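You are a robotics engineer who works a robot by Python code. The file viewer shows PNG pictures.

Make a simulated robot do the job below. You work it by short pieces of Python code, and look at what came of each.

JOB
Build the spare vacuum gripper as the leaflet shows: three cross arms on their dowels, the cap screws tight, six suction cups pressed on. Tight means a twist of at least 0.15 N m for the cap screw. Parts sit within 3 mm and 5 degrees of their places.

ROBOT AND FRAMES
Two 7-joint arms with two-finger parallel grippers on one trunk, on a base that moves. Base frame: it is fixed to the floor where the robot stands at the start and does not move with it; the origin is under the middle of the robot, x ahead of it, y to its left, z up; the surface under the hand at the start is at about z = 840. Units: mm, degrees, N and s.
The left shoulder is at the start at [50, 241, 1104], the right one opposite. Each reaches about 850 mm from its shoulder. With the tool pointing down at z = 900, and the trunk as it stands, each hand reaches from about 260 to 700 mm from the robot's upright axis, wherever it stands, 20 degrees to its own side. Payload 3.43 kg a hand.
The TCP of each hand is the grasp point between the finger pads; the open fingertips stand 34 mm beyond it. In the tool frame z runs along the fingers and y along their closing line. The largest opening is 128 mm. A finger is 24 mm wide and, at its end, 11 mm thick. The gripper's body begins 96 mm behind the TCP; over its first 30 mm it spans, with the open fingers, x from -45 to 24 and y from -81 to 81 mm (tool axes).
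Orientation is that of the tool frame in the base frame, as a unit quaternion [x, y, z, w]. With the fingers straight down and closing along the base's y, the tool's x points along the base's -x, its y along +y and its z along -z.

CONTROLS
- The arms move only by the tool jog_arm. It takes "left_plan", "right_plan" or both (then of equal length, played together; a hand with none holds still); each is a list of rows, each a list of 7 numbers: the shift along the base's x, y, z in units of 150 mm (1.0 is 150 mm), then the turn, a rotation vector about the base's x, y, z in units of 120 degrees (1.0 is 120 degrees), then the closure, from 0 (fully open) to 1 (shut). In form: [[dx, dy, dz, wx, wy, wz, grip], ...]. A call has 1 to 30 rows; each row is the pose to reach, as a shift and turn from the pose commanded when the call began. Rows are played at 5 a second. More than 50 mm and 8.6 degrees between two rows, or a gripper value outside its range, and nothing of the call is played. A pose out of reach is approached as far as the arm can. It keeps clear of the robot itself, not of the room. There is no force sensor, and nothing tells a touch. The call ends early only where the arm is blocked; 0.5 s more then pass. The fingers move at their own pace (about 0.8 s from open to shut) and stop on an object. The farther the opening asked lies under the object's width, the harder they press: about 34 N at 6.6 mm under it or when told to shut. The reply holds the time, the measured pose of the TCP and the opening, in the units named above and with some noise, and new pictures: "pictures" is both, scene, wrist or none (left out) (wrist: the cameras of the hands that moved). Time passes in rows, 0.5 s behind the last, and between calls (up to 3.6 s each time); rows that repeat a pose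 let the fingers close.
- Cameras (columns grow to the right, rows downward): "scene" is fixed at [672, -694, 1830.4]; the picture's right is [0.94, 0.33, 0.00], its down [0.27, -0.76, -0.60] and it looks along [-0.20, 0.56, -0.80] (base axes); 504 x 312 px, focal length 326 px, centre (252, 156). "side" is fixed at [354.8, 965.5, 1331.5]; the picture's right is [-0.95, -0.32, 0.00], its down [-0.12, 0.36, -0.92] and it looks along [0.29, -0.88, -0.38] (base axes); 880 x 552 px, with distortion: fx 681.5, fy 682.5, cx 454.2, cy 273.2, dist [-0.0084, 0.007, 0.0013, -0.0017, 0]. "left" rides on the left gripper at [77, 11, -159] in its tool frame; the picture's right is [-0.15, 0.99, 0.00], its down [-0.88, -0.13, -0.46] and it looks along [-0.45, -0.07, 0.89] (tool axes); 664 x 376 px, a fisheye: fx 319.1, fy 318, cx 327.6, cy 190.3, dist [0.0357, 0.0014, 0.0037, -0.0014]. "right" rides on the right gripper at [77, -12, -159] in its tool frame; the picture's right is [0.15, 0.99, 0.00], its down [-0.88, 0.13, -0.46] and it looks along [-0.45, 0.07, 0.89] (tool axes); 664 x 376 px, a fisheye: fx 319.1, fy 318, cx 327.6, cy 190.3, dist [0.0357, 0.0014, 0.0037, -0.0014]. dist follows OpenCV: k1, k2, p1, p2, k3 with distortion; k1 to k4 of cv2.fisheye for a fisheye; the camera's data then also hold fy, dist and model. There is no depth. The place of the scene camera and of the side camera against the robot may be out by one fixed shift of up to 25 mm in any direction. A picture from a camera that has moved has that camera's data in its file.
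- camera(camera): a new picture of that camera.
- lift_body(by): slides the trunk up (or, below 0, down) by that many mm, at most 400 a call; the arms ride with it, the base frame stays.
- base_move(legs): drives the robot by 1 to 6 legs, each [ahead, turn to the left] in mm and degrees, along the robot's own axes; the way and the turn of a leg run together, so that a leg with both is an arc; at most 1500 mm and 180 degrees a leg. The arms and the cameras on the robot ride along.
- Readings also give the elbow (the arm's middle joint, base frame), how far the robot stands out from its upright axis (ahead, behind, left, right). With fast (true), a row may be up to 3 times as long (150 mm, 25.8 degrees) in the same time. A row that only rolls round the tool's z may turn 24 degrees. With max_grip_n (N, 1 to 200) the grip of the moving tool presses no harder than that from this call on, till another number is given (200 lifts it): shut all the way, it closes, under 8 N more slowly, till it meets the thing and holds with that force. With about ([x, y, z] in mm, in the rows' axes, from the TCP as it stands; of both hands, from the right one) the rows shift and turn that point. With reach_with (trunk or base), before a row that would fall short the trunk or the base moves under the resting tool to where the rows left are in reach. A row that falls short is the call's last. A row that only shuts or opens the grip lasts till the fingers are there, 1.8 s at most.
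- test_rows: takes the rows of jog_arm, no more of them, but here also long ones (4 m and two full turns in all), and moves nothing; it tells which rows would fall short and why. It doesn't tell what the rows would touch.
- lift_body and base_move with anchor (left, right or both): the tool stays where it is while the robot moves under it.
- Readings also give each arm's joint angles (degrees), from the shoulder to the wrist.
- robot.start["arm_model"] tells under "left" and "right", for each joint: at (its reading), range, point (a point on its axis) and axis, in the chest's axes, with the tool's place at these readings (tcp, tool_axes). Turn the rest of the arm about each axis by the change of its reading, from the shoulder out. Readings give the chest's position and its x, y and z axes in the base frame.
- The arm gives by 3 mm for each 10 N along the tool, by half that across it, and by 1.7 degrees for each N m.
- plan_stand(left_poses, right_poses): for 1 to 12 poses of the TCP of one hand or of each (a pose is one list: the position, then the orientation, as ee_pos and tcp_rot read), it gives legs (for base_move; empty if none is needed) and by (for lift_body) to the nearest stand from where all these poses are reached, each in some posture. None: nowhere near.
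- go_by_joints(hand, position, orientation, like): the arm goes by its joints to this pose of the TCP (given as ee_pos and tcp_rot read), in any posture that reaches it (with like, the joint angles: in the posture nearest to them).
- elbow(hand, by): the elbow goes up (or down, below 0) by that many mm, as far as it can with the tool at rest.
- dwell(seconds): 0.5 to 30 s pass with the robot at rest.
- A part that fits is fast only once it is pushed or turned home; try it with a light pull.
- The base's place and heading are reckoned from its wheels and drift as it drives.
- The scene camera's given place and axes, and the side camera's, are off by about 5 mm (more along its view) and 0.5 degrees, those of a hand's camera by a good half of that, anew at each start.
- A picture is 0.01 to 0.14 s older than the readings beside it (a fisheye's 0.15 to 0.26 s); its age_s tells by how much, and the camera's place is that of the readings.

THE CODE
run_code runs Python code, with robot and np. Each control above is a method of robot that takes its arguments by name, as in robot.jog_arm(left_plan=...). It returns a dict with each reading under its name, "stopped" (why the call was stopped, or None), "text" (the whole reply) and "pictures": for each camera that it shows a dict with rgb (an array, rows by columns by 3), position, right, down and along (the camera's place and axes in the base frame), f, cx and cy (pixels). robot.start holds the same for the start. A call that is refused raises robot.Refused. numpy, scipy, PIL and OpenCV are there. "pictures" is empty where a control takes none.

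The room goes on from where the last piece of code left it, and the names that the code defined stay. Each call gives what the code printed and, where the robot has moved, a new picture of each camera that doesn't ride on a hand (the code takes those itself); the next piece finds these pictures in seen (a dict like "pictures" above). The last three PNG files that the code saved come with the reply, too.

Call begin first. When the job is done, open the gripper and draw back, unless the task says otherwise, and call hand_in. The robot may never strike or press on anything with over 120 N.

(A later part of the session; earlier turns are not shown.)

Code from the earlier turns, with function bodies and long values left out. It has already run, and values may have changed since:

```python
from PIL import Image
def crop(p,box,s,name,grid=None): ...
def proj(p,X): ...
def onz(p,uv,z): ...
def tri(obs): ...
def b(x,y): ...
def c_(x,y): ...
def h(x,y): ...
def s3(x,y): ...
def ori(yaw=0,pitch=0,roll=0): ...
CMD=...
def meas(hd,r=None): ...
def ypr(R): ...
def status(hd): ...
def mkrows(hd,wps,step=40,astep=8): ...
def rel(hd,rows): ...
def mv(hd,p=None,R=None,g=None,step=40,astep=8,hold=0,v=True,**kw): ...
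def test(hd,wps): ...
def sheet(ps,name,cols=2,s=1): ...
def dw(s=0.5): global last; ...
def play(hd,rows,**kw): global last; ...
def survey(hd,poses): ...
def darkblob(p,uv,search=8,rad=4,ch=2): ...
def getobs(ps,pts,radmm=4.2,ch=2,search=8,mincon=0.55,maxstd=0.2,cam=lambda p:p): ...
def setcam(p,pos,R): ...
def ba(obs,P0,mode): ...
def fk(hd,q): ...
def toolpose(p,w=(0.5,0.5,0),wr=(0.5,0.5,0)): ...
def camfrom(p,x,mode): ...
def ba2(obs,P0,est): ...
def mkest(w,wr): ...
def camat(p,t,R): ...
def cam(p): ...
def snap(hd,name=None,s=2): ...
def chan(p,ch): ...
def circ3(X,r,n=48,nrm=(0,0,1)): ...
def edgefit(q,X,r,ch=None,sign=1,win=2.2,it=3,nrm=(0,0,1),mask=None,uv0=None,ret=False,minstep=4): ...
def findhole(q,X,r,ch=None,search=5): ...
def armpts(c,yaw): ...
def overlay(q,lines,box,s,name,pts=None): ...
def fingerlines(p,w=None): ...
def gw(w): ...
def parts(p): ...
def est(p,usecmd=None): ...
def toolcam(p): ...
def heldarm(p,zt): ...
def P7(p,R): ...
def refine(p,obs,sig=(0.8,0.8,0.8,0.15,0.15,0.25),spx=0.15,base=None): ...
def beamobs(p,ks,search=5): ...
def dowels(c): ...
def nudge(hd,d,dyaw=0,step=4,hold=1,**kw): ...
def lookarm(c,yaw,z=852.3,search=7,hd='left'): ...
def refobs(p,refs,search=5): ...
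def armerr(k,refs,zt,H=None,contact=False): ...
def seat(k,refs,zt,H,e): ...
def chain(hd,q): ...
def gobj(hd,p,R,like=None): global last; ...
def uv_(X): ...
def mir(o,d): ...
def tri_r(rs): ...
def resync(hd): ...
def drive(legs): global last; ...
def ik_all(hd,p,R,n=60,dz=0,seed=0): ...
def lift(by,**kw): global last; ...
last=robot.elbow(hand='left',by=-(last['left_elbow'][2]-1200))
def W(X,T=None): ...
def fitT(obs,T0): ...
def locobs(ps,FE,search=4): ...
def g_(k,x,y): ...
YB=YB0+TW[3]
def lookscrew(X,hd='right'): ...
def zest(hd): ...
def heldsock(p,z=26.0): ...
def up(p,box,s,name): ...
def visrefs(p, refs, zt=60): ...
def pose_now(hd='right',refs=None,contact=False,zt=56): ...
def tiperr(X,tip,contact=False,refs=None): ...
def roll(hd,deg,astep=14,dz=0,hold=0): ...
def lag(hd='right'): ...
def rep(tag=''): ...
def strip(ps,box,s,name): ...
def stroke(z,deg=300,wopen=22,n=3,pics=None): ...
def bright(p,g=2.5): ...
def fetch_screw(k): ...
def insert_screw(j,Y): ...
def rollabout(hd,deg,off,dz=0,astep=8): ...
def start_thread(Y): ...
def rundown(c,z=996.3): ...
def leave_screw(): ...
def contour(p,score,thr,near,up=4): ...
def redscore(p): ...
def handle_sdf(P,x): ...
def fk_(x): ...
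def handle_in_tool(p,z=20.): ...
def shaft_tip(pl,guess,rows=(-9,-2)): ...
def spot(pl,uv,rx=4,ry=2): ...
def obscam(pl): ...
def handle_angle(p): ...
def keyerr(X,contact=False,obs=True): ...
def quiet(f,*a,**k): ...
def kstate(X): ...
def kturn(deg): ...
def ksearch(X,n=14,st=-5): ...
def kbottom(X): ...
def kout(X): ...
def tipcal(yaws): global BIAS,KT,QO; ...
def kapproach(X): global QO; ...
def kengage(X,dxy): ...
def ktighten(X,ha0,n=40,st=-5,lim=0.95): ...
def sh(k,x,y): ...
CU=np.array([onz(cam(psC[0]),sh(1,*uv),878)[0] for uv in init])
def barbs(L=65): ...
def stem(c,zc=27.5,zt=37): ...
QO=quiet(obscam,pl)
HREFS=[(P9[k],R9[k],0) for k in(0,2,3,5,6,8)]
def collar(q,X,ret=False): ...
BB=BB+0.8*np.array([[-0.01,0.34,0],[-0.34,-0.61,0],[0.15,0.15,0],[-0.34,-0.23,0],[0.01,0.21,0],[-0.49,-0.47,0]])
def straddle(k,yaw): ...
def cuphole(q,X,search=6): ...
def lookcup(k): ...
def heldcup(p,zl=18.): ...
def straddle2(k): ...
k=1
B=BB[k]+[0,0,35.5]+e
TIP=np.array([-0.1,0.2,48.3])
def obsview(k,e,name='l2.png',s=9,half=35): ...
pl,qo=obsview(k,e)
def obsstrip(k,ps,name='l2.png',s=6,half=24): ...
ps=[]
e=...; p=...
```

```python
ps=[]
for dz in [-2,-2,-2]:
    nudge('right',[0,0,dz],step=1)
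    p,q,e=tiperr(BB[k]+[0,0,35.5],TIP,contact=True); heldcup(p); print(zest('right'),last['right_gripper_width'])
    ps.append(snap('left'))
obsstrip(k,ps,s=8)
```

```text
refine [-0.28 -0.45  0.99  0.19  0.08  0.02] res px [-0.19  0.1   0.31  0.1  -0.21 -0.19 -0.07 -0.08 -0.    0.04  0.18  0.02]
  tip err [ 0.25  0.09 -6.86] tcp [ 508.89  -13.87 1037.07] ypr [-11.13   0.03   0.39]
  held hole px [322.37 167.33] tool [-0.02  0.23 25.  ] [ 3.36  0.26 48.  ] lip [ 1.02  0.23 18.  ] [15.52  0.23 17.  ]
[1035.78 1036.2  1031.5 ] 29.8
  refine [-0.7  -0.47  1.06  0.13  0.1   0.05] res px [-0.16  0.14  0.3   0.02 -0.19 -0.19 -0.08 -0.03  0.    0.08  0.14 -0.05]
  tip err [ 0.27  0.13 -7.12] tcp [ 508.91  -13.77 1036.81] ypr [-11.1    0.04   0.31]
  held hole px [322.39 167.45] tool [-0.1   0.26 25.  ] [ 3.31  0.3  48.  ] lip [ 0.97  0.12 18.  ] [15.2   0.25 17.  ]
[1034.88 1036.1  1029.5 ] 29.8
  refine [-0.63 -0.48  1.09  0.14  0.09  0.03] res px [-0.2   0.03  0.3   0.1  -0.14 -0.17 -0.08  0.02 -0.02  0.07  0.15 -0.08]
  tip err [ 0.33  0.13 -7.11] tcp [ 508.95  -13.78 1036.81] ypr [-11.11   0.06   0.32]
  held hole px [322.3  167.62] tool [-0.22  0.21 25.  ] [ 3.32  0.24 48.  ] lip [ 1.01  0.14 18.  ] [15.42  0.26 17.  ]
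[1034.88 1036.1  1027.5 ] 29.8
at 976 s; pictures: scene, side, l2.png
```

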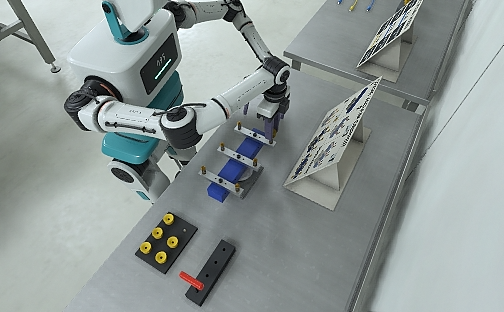

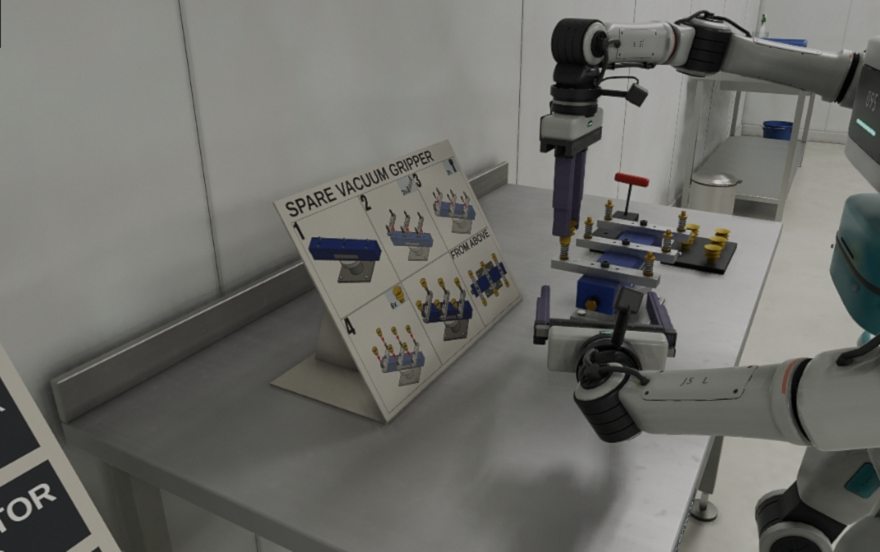

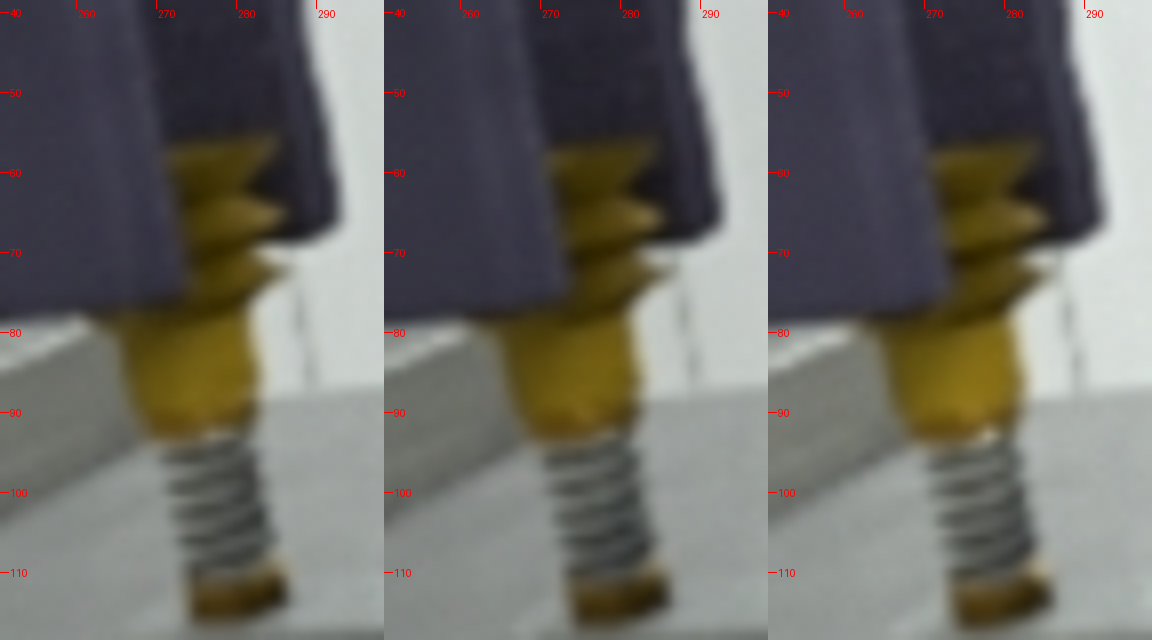

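```python
ps=[]
for z in [1036,1037.5,1039]:
    nudge('right',[0,0,z-CMD['right'][0][2]],step=2)
    p,q,e=tiperr(BB[k]+[0,0,35.5],TIP,contact=True); heldcup(p); print(zest('right'),last['right_gripper_width'])
    ps.append(snap('left'))
obsstrip(k,ps,s=8)
```

```text
refine [ 0.16 -0.6   0.84  0.16  0.06  0.04] res px [-0.19  0.07  0.25  0.13 -0.18 -0.22 -0.02 -0.04 -0.02  0.06  0.16 -0.  ]
  tip err [ 0.26  0.09 -6.91] tcp [ 508.93  -13.88 1037.02] ypr [-11.11  -0.01   0.4 ]
  held hole px [322.34 167.34] tool [-0.03  0.21 25.  ] [ 3.31  0.28 48.  ] lip [ 0.91  0.22 18.  ] [15.62  0.3  17.  ]
[1036.18 1036.1  1036.  ] 29.8
  refine [-0.02 -0.63  0.66  0.07  0.07  0.03] res px [-0.16  0.1   0.19  0.09 -0.14 -0.2   0.01 -0.08 -0.03  0.02  0.13  0.06]
  tip err [ 0.23  0.11 -6.78] tcp [ 509.04  -13.81 1037.15] ypr [-11.11  -0.15   0.3 ]
  held hole px [322.34 167.37] tool [-0.05  0.22 25.  ] [ 3.38  0.28 48.  ] lip [ 1.03  0.11 18.  ] [15.89  0.2  17.  ]
[1036.31 1036.2  1037.5 ] 29.8
  refine [ 0.05 -0.32  0.6   0.1   0.05 -0.03] res px [-0.19  0.13  0.24  0.03 -0.16 -0.22 -0.    0.03 -0.   -0.02  0.12  0.05]
  tip err [ 0.17  0.13 -6.85] tcp [ 508.99  -13.77 1037.08] ypr [-11.11  -0.17   0.28]
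  held hole px [322.26 167.62] tool [-0.22  0.19 25.  ] [ 3.38  0.24 48.  ] lip [ 0.91  0.2  18.  ] [15.52  0.21 17.  ]
[1036.31 1036.2  1039.  ] 29.8
at 979 s; pictures: scene, side, l2.png
```

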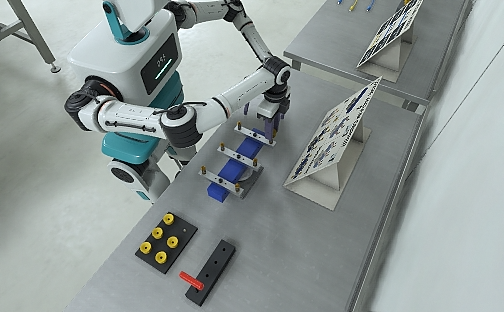

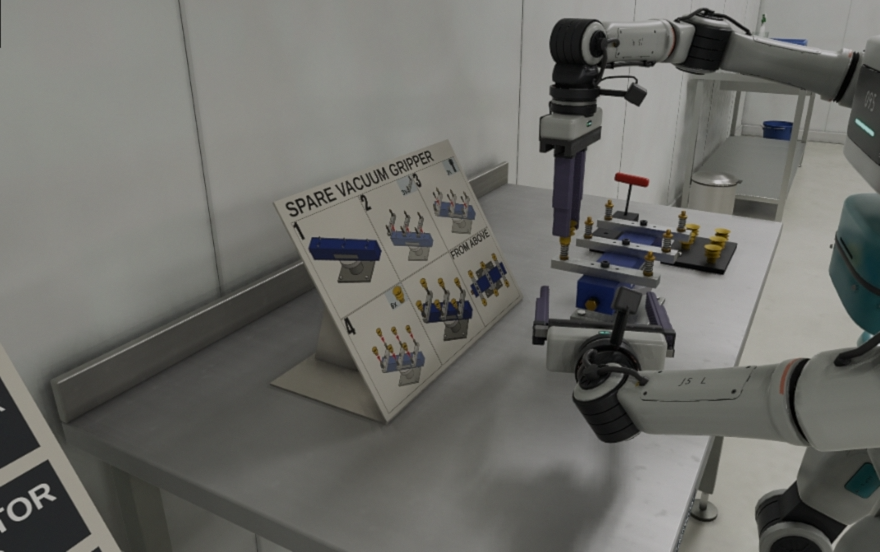

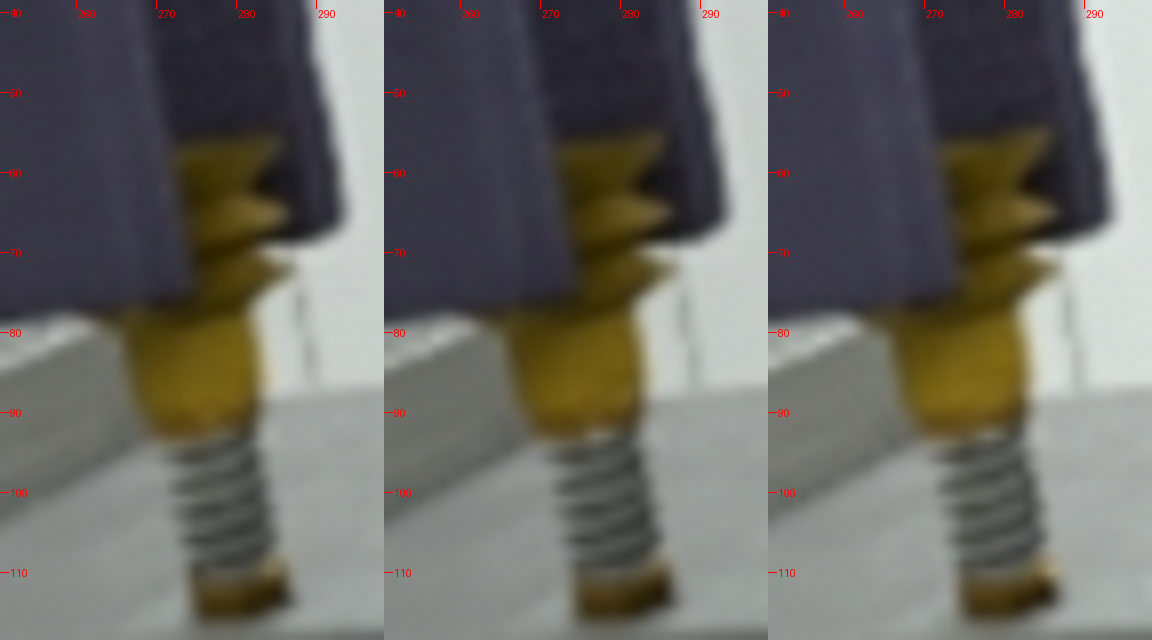

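```python
def setz(z,step=2): nudge('right',[0,0,z-CMD['right'][0][2]],step=step)
setz(1030); setz(1036)
mv('right',g=gw(48),hold=3)
mv('right',CMD['right'][0]+[0,0,24],step=6,v=False)
mv('right',(CMD['right'][0][0],CMD['right'][0][1],1095),step=15,hold=1);dw(0.5)
p=snap('right','r.png')
pl=snap('left'); obsstrip(1,[pl],s=9,half=35)
```

```text
right t 983.9 pos [ 508.8  -12.7 1036.2] ypr [-11.14   0.09   0.24] err [-0.17  0.77  0.2 ] [ 0.22 -0.14 -0.26] w 48.2 q [101.5, 6.4, -93.8, 68.4, -78.4, 91.6, -107.0] stop None
right t 986.2 pos [ 508.9  -13.6 1095. ] ypr [-11.14   0.09   0.24] err [-0.07 -0.13  0.  ] [ 0.22 -0.14 -0.26] w 48.2 q [106.5, 5.0, -90.7, 64.2, -75.4, 97.5, -108.8] stop None
at 987 s; pictures: scene, side, r.png, l2.png
```

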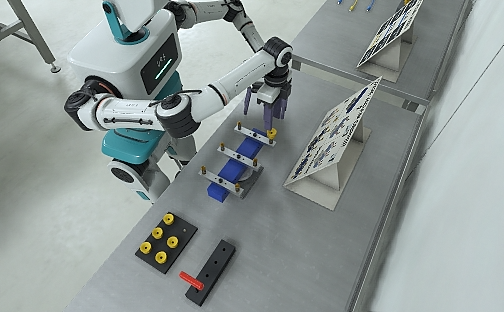

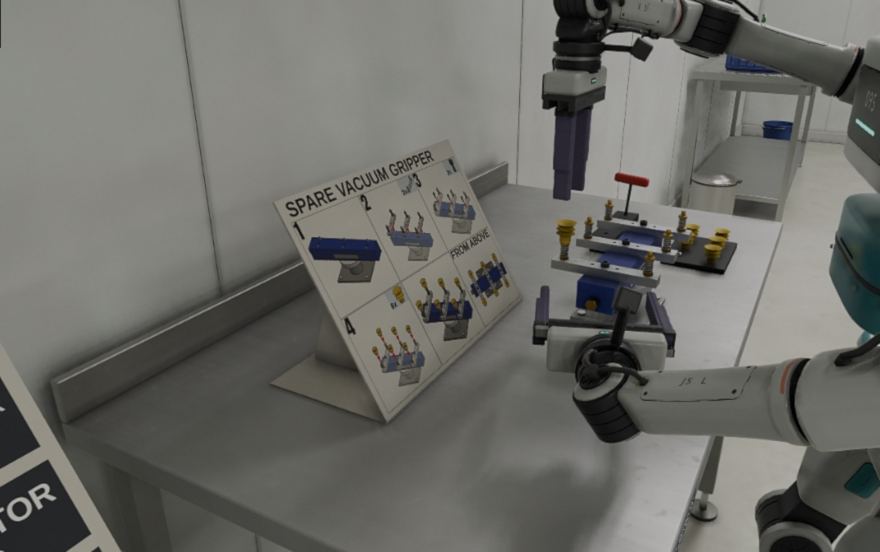

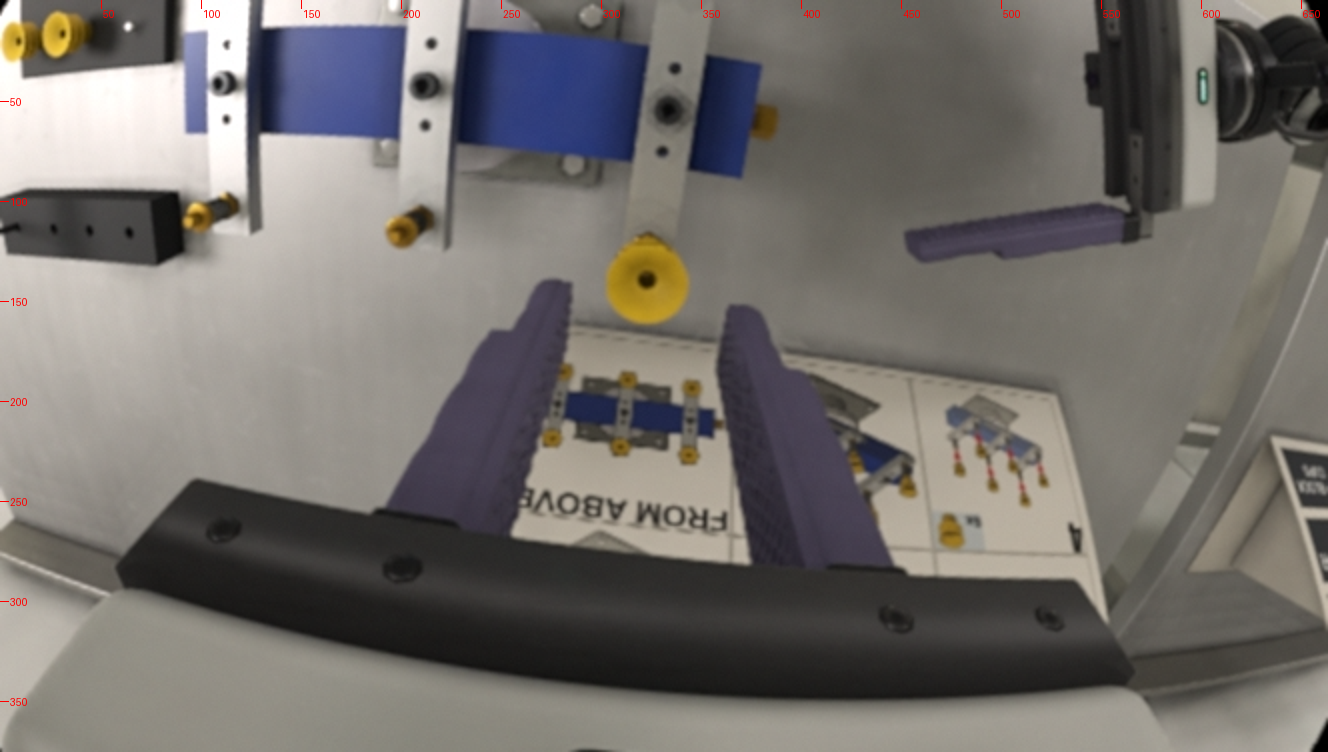

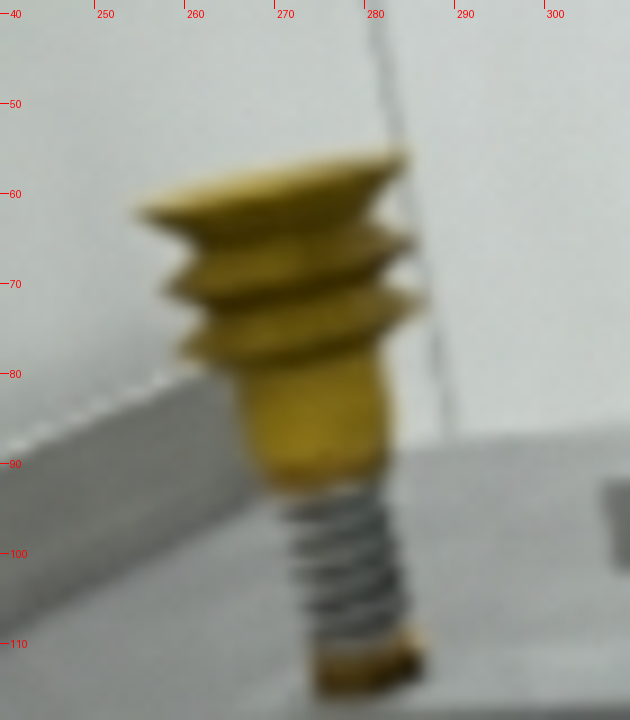

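```python
def totray(c,yaw=YB):
    assert mv('right',(CU[c][0],CU[c][1],1095),ori(yaw),g=gw(46),step=35,v=False)
    return straddle(c,yaw)
p,zl=totray(3); print(zl); status('right')
crop(p,(240,90,410,240),5,'r.png',10)
```

```text
cup [-0.72 -0.27  0.  ] in tool [ 0.91 -0.83 53.56] [ 3.45  0.37 48.  ]
  cup [-0.24 -0.23  0.  ] in tool [-0.39  0.55 24.32] [ 3.33  0.21 48.  ]
17.32597428700967
right t 994.0 pos [ 323.1 -426.3  900.2] ypr [-10.78  -0.1   -0.12] err [ 0.12 -0.47 -1.1 ] [-0.1   0.12  0.09] w 46.2 q [86.1, 90.4, -98.8, 121.8, -96.8, 79.4, -137.0] stop None
at 994 s; pictures: scene, side, r.png
```

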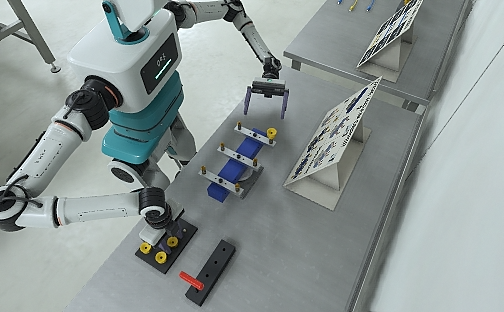

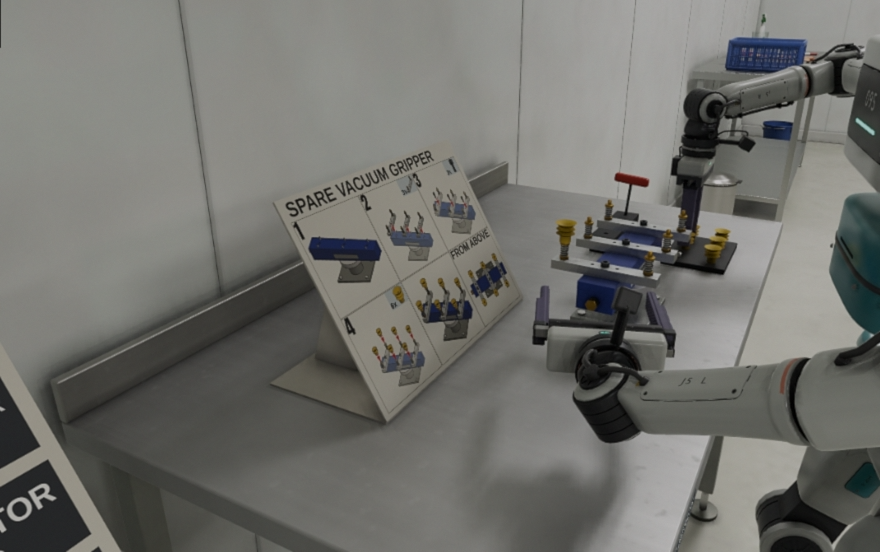

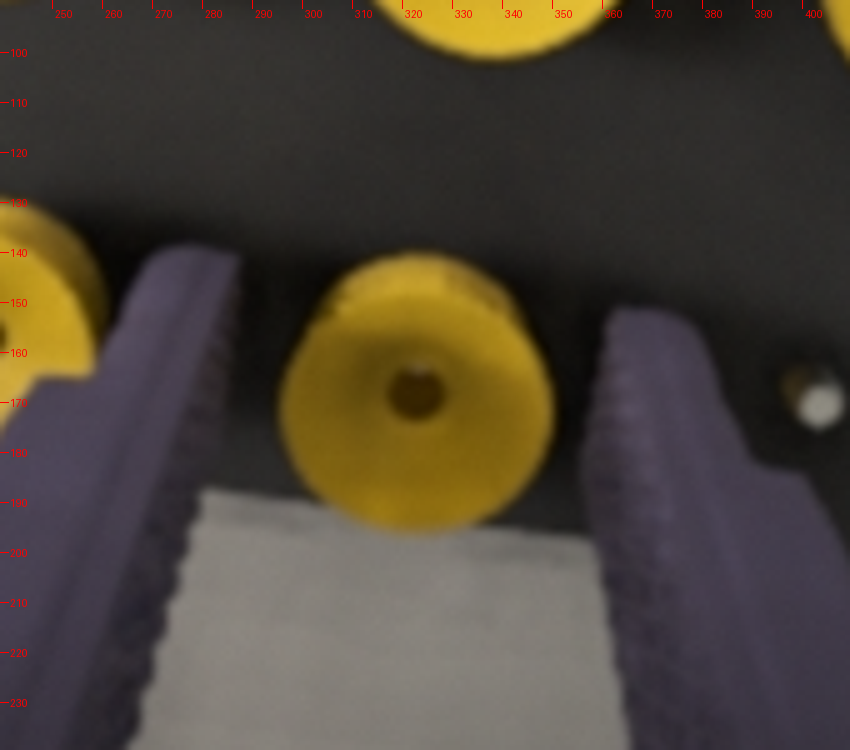

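```python
def liftcup(zl):
    mv('right',g=1.0,hold=3,v=False); dw(0.5)
    w=last['right_gripper_width']; print('w',w); assert 28<w<32
    p=snap('right'); heldcup(p,zl)
    assert mv('right',CMD['right'][0]+[0,0,24],step=4,v=False)
    assert mv('right',(CMD['right'][0][0],CMD['right'][0][1],1100),step=25,hold=1,v=False); dw(0.5)
    p=snap('right'); h=heldcup(p,zl); print('w',last['right_gripper_width']); return p,h
def hover(k,yaw,h,zl):
    global TIP
    TIP=np.array([h[0],h[1],zl+30.3])
    R=ori(yaw); T=BB[k]+[0,0,35.5]-R.apply(TIP)
    assert mv('right',(T[0],T[1],1100),R,step=25,v=False)
    assert mv('right',T+[0,0,14],R,step=15,hold=1,v=False); dw(0.5)
    p,q,e=tiperr(BB[k]+[0,0,35.5],TIP)
    assert np.hypot(e[0],e[1])<3
    nudge('right',[-.5*e[0],-.5*e[1],3.3-e[2]],step=5)
    p,q,e=tiperr(BB[k]+[0,0,35.5],TIP)
    for i in range(3):
        if np.hypot(e[0],e[1])<0.6: break
        nudge('right',[-.55*e[0],-.55*e[1],0]); p,q,e=tiperr(BB[k]+[0,0,35.5],TIP)
    heldcup(p,zl); return p,q,e
p,h=liftcup(zl)
k=3
p,q,e=hover(k,YB,h,zl)
overlay(q,stem(BB[k],26.3,35.5),(240,60,420,220),4,'r.png',pts=np.array([h_[0] for h_ in HREFS]))
pl,qo=obsview(k,e,s=10,half=28)
```

```text
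w 30.0
  held hole px [322.08 168.15] tool [-0.31  0.1  24.33] [ 3.5   0.24 48.  ] lip [ 0.34  0.22 17.33] [16.53  0.14 17.  ]
  held hole px [322.28 168.32] tool [-0.4   0.24 24.33] [ 3.31  0.14 48.  ] lip [-0.02  0.19 17.33] [15.89  0.08 17.  ]
w 30.0
  refine [ 0.08 -0.85 -0.19  0.12 -0.03 -0.09] res px [-0.08  0.07  0.07  0.18 -0.14 -0.31  0.01 -0.03 -0.11 -0.04  0.25  0.13]
  tip err [-0.58 -0.65 13.79] tcp [ 486.27 -122.3  1057.04] ypr [-10.91  -0.04   0.03]
  refine [-0.3  -0.61  0.26  0.11 -0.02 -0.06] res px [-0.19  0.11  0.21  0.09 -0.16 -0.29  0.04  0.12 -0.14 -0.04  0.24  0.03]
  tip err [-0.74 -0.58  3.82] tcp [ 486.1  -122.19 1047.07] ypr [-10.91  -0.02  -0.03]
  refine [-0.32 -0.72  0.28  0.14 -0.   -0.05] res px [-0.14  0.12  0.16  0.13 -0.24 -0.3   0.1   0.03 -0.14 -0.08  0.27  0.1 ]
  tip err [-0.67 -0.56  3.84] tcp [ 486.18 -122.19 1047.09] ypr [-10.9   -0.04  -0.  ]
  refine [-0.21 -0.41  0.28  0.12 -0.01  0.02] res px [-0.15  0.09  0.16  0.12 -0.02 -0.29 -0.08  0.02 -0.11  0.03  0.2   0.06]
  tip err [ 0.21 -0.17  3.77] tcp [ 487.08 -121.81 1047.03] ypr [-10.89  -0.06   0.01]
  held hole px [322.28 168.11] tool [-0.26  0.22 24.33] [ 3.33  0.2  48.  ] lip [ 0.53  0.11 17.33] [15.47  0.25 17.  ]
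at 1008 s; pictures: scene, side, r.png, l2.png
```

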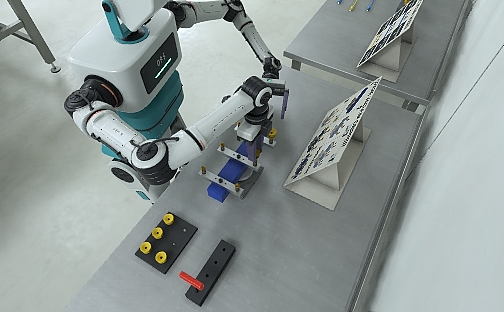

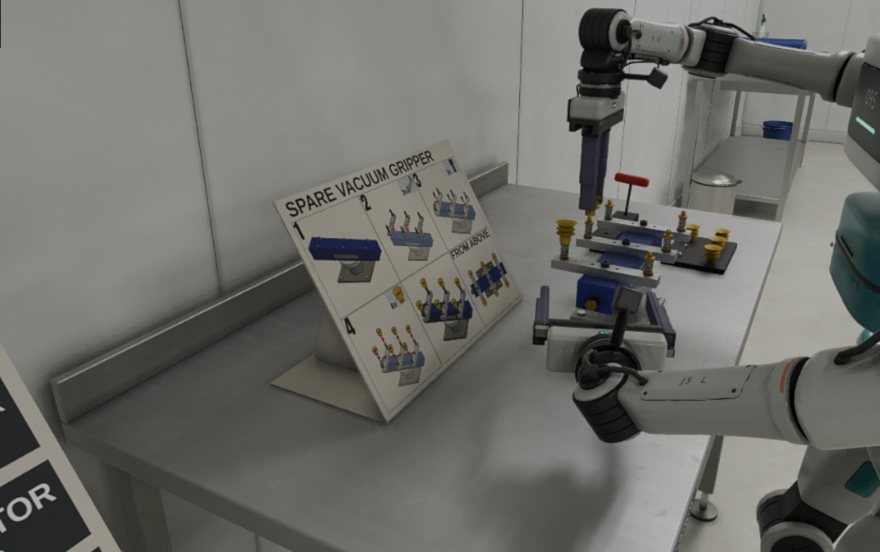

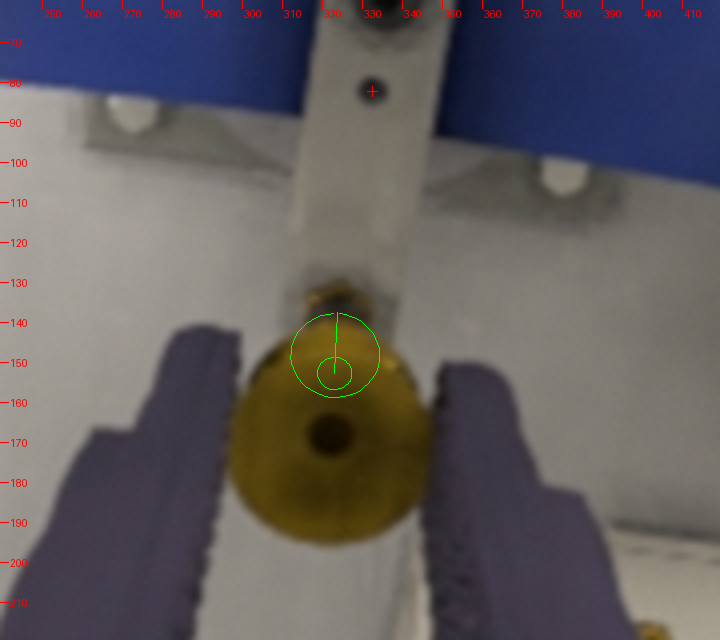

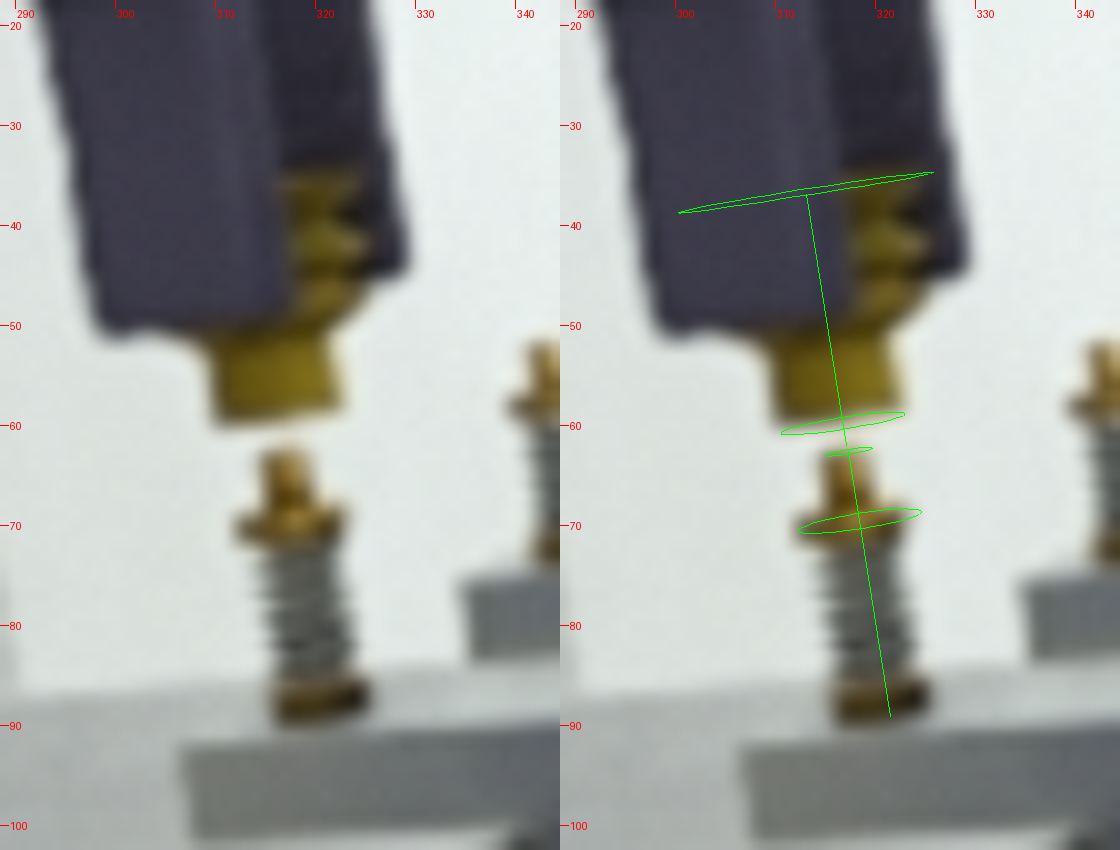

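```python
def presscup(k,e,zl):
    z0=CMD['right'][0][2]-e[2]      # cmd height at which the neck meets the barb tip
    X=BB[k]+[0,0,35.5]; ps=[]
    def look(tag):
        p,q,e=quiet(tiperr,X,TIP,contact=True); h=quiet(heldcup,p,zl)
        print(tag,'e',np.round(e,2),'hole',None if h is None else np.round(h[:2],2),'z',zest('right'),'w',last['right_gripper_width']); return e
    setz(z0-2.5); e=look('in 2.5')
    setz(z0-5.5); e=look('in 5.5'); ps.append(snap('left'))
    if e[2]>-3.5:
        print('NOT GOING IN'); obsstrip(k,ps); return False
    setz(z0-9.5); e=look('in 9.5')
    setz(z0-15.5,1); e=look('press'); ps.append(snap('left')); zs=last['right_ee_pos'][2]
    setz(z0-7.2); e0=look('neutral')
    setz(z0-4.2,1); e=look('pull'); ps.append(snap('left'))
    ok=e[2]<-6.2 and e[2]-e0[2]<0.6
    setz(z0-13); e=look('press2'); setz(z0-7.2)
    obsstrip(k,ps,s=8,half=22); print('ok',ok); return ok
ok=presscup(k,e,zl)
```

```text
in 2.5 e [ 0.22 -0.12 -1.76] hole [-0.42  0.16] z [1041.74 1041.   1040.5 ] w 30.0
in 5.5 e [ 1.01  0.4  -5.49] hole [-0.39  0.22] z [1038.37 1036.2  1037.5 ] w 30.0
in 9.5 e [ 0.64  0.19 -7.74] hole [-0.42  0.29] z [1035.95 1035.3  1033.5 ] w 30.0
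press e [ 0.76  0.11 -7.77] hole [-0.34  0.22] z [1034.13 1035.3  1027.5 ] w 30.0
neutral e [ 0.71  0.22 -7.81] hole [-0.41  0.18] z [1034.  1035.4 1035.8] w 30.0
pull e [ 0.54  0.64 -3.84] hole [-0.33  0.24] z [1038.35 1038.6  1038.8 ] w 30.0
press2 e [ 0.87  0.57 -7.82] hole [-0.38  0.23] z [1035.07 1034.8  1030.  ] w 30.0
ok False
at 1021 s; pictures: scene, side, l2.png
```

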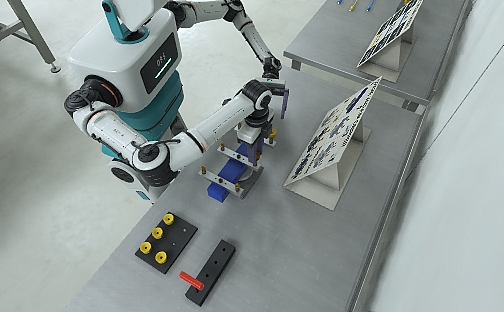

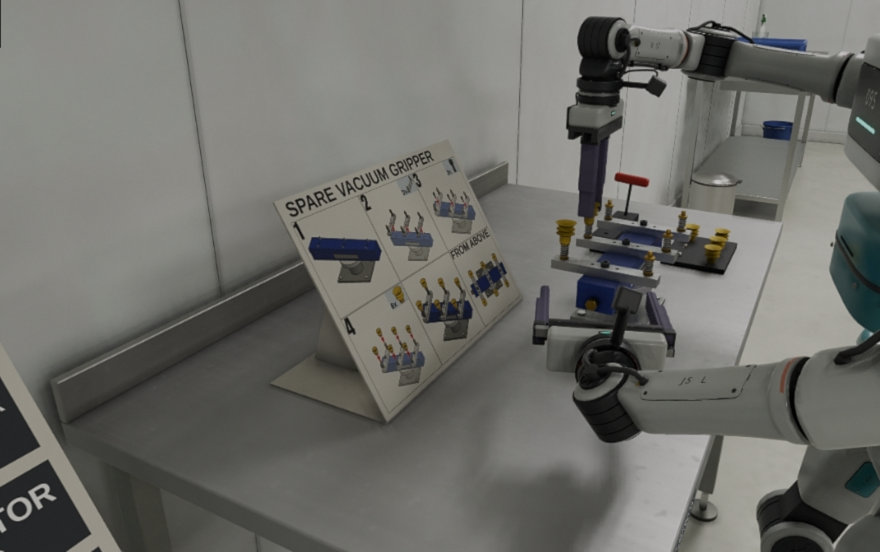

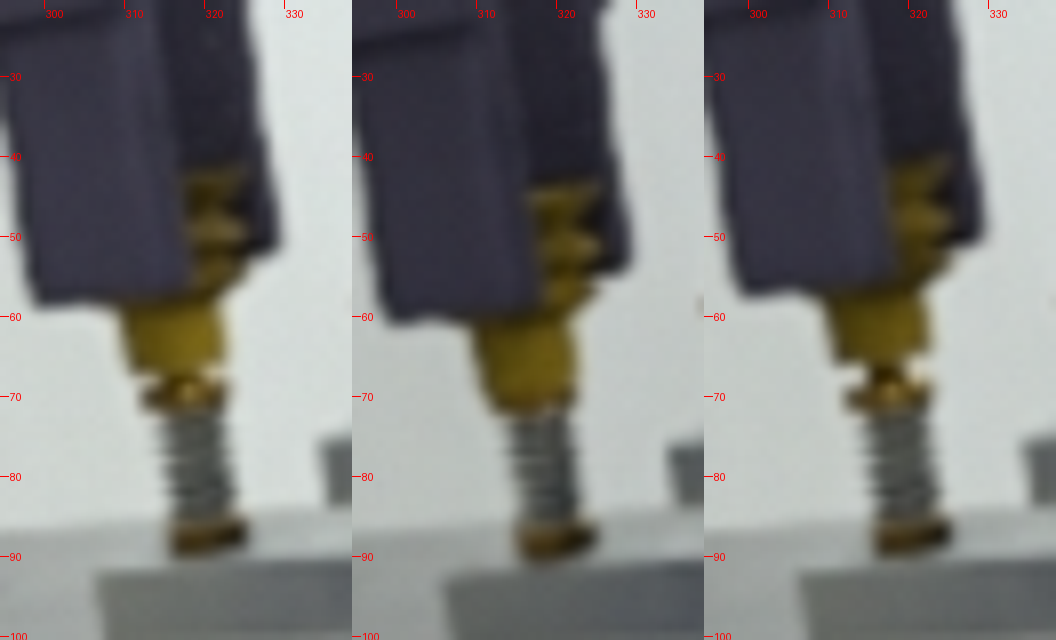

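```python
def lk(tag):
    p,q,e=quiet(tiperr,BB[k]+[0,0,35.5],TIP,contact=True); h=quiet(heldcup,p,zl)
    print(tag,'e',np.round(e,2),'hole',None if h is None else np.round(h[:2],2),'z',zest('right'),'w',last['right_gripper_width'],'chest',last['chest position'][2]); return e
e0=lk('now')
for z in np.arange(1036.3,1039.4,0.5):
    setz(z,1); e=lk(z)
    if e[2]-e0[2]>1.0: break
setz(1034.5)
e=lk('back')
```

```text
now e [ 0.82  0.55 -7.77] hole [-0.46  0.3 ] z [1035.59 1034.9  1035.8 ] w 30.0 chest 1200.3
1036.3 e [ 0.83  0.54 -6.75] hole [-0.38  0.3 ] z [1036.14 1035.5  1036.3 ] w 30.0 chest 1200.3
back e [ 0.8   0.59 -7.88] hole [-0.48  0.22] z [1035.32 1034.   1034.5 ] w 30.0 chest 1200.3
at 1023 s; pictures: scene, side
```

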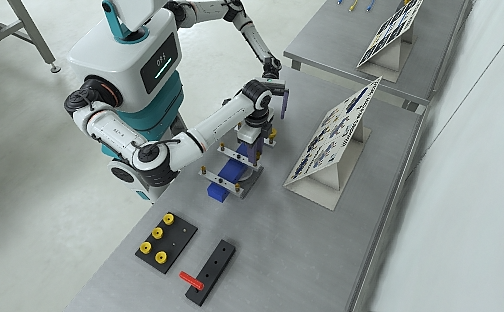

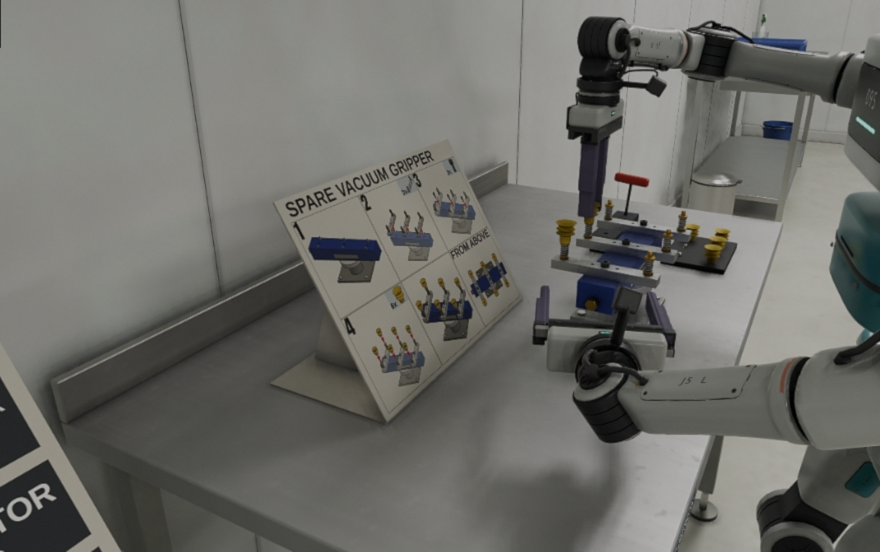

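```python
setz(1038); e=lk('up')
for i in range(4):
    d=e[:2]-[0.1,0.05]
    if np.hypot(*d)<0.35: break
    nudge('right',[-.55*d[0],-.55*d[1],0]); e=lk('centre')
for z in [1036.5,1035,1033,1030,1027,1035.2]:
    setz(z,1); e=lk(z)
e0=e
for z in [1036.3,1037.3,1038.2]:
    setz(z,1); e=lk(z)
    if e[2]-e0[2]>0.8: break
setz(1034.8); e=lk('back')
```

```text
up e [ 0.73  0.42 -5.41] hole [-0.32  0.34] z [1037.46 1037.3  1038.  ] w 30.0 chest 1200.3
centre e [ 0.69  0.52 -5.45] hole [-0.4  0.3] z [1037.46 1037.2  1038.  ] w 30.0 chest 1200.3
centre e [ 0.72  0.49 -5.47] hole [-0.36  0.24] z [1037.46 1037.2  1038.  ] w 30.0 chest 1200.3
centre e [ 0.7   0.46 -5.44] hole [-0.45  0.23] z [1037.46 1037.2  1038.  ] w 30.0 chest 1200.3
centre e [ 0.16  0.13 -5.58] hole [-0.38  0.25] z [1037.37 1037.   1038.  ] w 30.0 chest 1200.3
1036.5 e [ 0.02 -0.06 -7.23] hole [-0.45  0.31] z [1035.92 1035.   1036.5 ] w 30.0 chest 1200.3
1035 e [-0.   -0.05 -7.64] hole [-0.42  0.35] z [1035.15 1035.2  1035.  ] w 30.0 chest 1200.3
1033 e [-0.09 -0.03 -7.77] hole [-0.45  0.29] z [1035.65 1035.   1033.  ] w 30.0 chest 1200.3
1030 e [-0.08  0.02 -7.89] hole [-0.48  0.26] z [1034.88 1035.   1030.  ] w 30.0 chest 1200.3
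1027 e [-0.02  0.1  -7.98] hole [-0.56  0.35] z [1034.24 1034.9  1027.  ] w 30.0 chest 1200.1
1035.2 e [-0.24 -0.   -7.64] hole [-0.59  0.3 ] z [1035.45 1035.1  1035.2 ] w 30.0 chest 1200.1
1036.3 e [-0.27 -0.03 -7.69] hole [-0.55  0.23] z [1035.45 1035.3  1036.3 ] w 30.0 chest 1200.1
1037.3 e [-0.35 -0.1  -7.03] hole [-0.57  0.46] z [1036.77 1035.3  1037.3 ] w 30.0 chest 1200.1
1038.2 e [-0.41 -0.11 -6.57] hole [-0.7   0.21] z [1036.77 1035.7  1038.2 ] w 30.0 chest 1200.1
back e [-0.44  0.32 -7.68] hole [-0.58  0.22] z [1034.59 1035.4  1034.8 ] w 30.0 chest 1197.6
at 1042 s; pictures: scene, side
```

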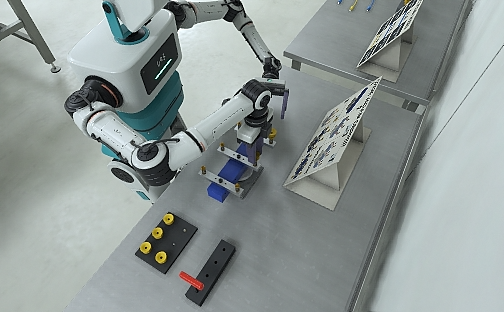

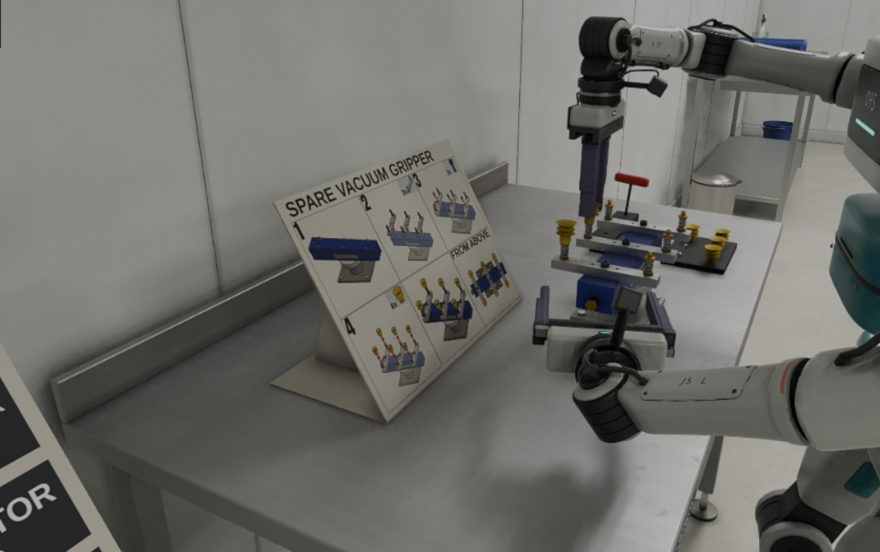

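```python
print(CMD['right'][0]); status('right')
e0=lk('now'); ps=[snap('left')]
for z in [1036.5,1037.5,1038.5,1039.5,1040.5,1041.5]:
    setz(z,1); e=lk(z)
    if z in (1038.5,1040.5,1041.5): ps.append(snap('left'))
    if e[2]-e0[2]>3.5: ps.append(snap('left')); break
status('right')
obsstrip(k,ps[:4],s=8,half=18)
```

```text
[ 486.54 -121.6  1034.8 ]
right t 1041.8 pos [ 488.3 -119.6 1035.4] ypr [-10.91   0.01  -0.11] err [1.76 2.   0.6 ] [-0.11  0.01 -0.03] w 30.0 q [97.6, 26.3, -87.5, 88.0, -83.5, 96.2, -106.9] stop None
now e [-0.44  0.3  -7.71] hole [-0.52  0.28] z [1034.59 1035.4  1034.8 ] w 30.0 chest 1197.6
1036.5 e [-0.35  0.45 -7.03] hole [-0.59  0.24] z [1035.99 1036.   1036.5 ] w 30.0 chest 1197.6
1037.5 e [-0.55  0.19 -5.99] hole [-0.65  0.29] z [1037.17 1037.6  1037.5 ] w 30.0 chest 1197.6
1038.5 e [-0.61  0.1  -5.51] hole [-0.58  0.29] z [1037.15 1037.8  1038.5 ] w 30.0 chest 1197.6
1039.5 e [-0.64 -0.01 -4.13] hole [-0.56  0.32] z [1038.52 1038.5  1039.5 ] w 30.0 chest 1197.6
right t 1045.9 pos [ 486.2 -120.  1038.5] ypr [-10.91   0.13  -0.1 ] err [-0.34  1.6  -1.  ] [-0.12 -0.1  -0.03] w 30.0 q [97.9, 26.6, -87.2, 88.2, -83.2, 96.5, -106.9] stop None
at 1046 s; pictures: scene, side, l2.png
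```

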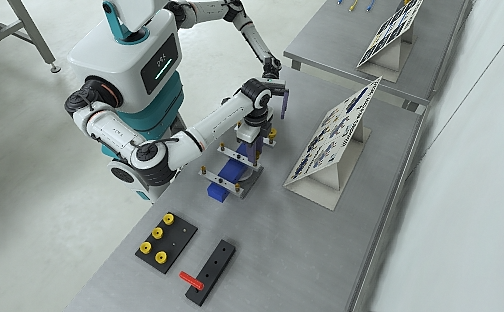

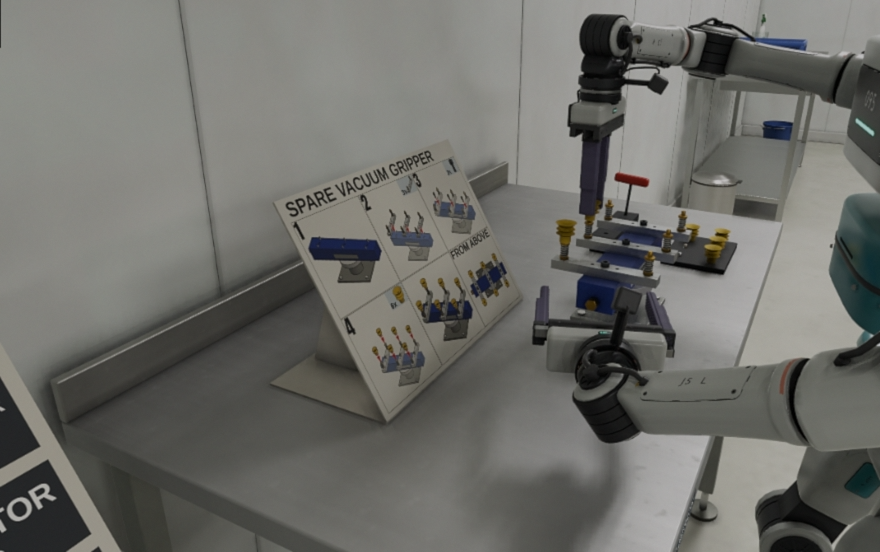

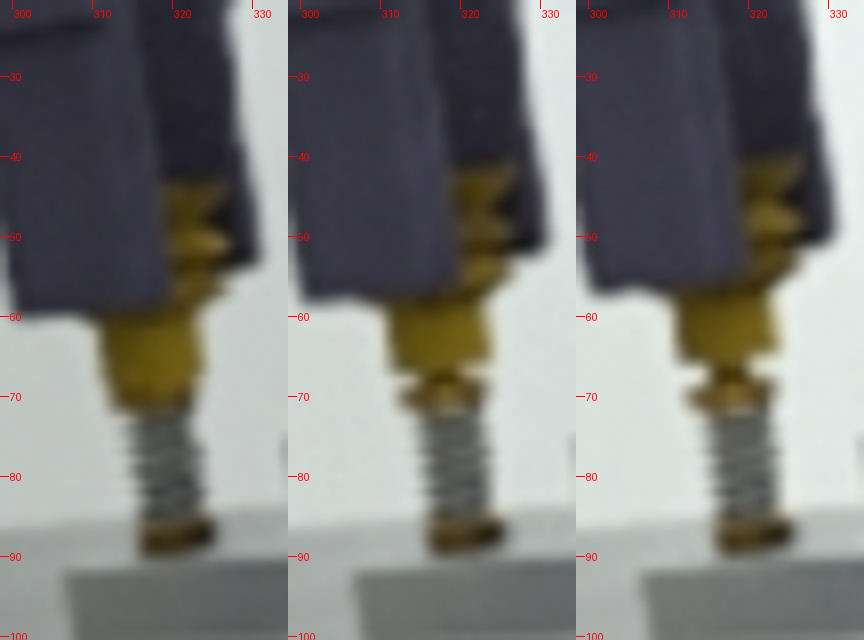

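```python
nudge('right',[0.5,0,0]); e=lk('centre'); ps=[]
for z in [1036,1032,1028,1026,1024,1022]:
    setz(z,1); e=lk(z)
ps.append(snap('left')); dw(0.5)
setz(1035); e0=lk('neutral'); ps.append(snap('left'))
for z in [1036.5,1037.5,1038.5,1039.5]:
    setz(z,1); e=lk(z)
    if e[2]-e0[2]>1.5: break
ps.append(snap('left'))
setz(1035); e=lk('neutral')
obsstrip(k,ps[:4],s=8,half=18)
```

```text
centre e [-0.66  0.12 -3.15] hole [-0.59  0.34] z [1039.46 1041.4  1039.5 ] w 30.0 chest 1197.6
1036 e [-0.32 -0.15 -6.62] hole [-0.69  0.24] z [1036.54 1036.3  1036.  ] w 30.0 chest 1197.6
1032 e [ 0.26  0.13 -7.78] hole [-0.58  0.33] z [1035.25 1034.5  1032.  ] w 30.0 chest 1197.7
1028 e [ 0.4   0.26 -7.97] hole [-0.63  0.28] z [1033.64 1034.4  1028.  ] w 30.0 chest 1197.5
1026 e [ 0.55  0.38 -8.13] hole [-0.67  0.35] z [1033.69 1034.3  1026.  ] w 30.0 chest 1197.5
1024 e [ 0.64  0.48 -8.05] hole [-0.49  0.29] z [1033.66 1034.3  1024.  ] w 30.0 chest 1197.5
1022 e [ 0.65  0.5  -8.12] hole [-0.58  0.24] z [1034.42 1034.3  1022.  ] w 30.0 chest 1198.6
neutral e [ 0.01 -0.23 -7.72] hole [-0.58  0.29] z [1036.35 1034.6  1035.  ] w 30.0 chest 1198.4
1036.5 e [ 0.05 -0.19 -6.06] hole [-0.45  0.25] z [1037.18 1037.9  1036.5 ] w 30.0 chest 1198.4
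neutral e [ 0.   -0.16 -7.03] hole [-0.54  0.28] z [1036.41 1035.8  1035.  ] w 30.0 chest 1198.4
at 1060 s; pictures: scene, side, l2.png
```

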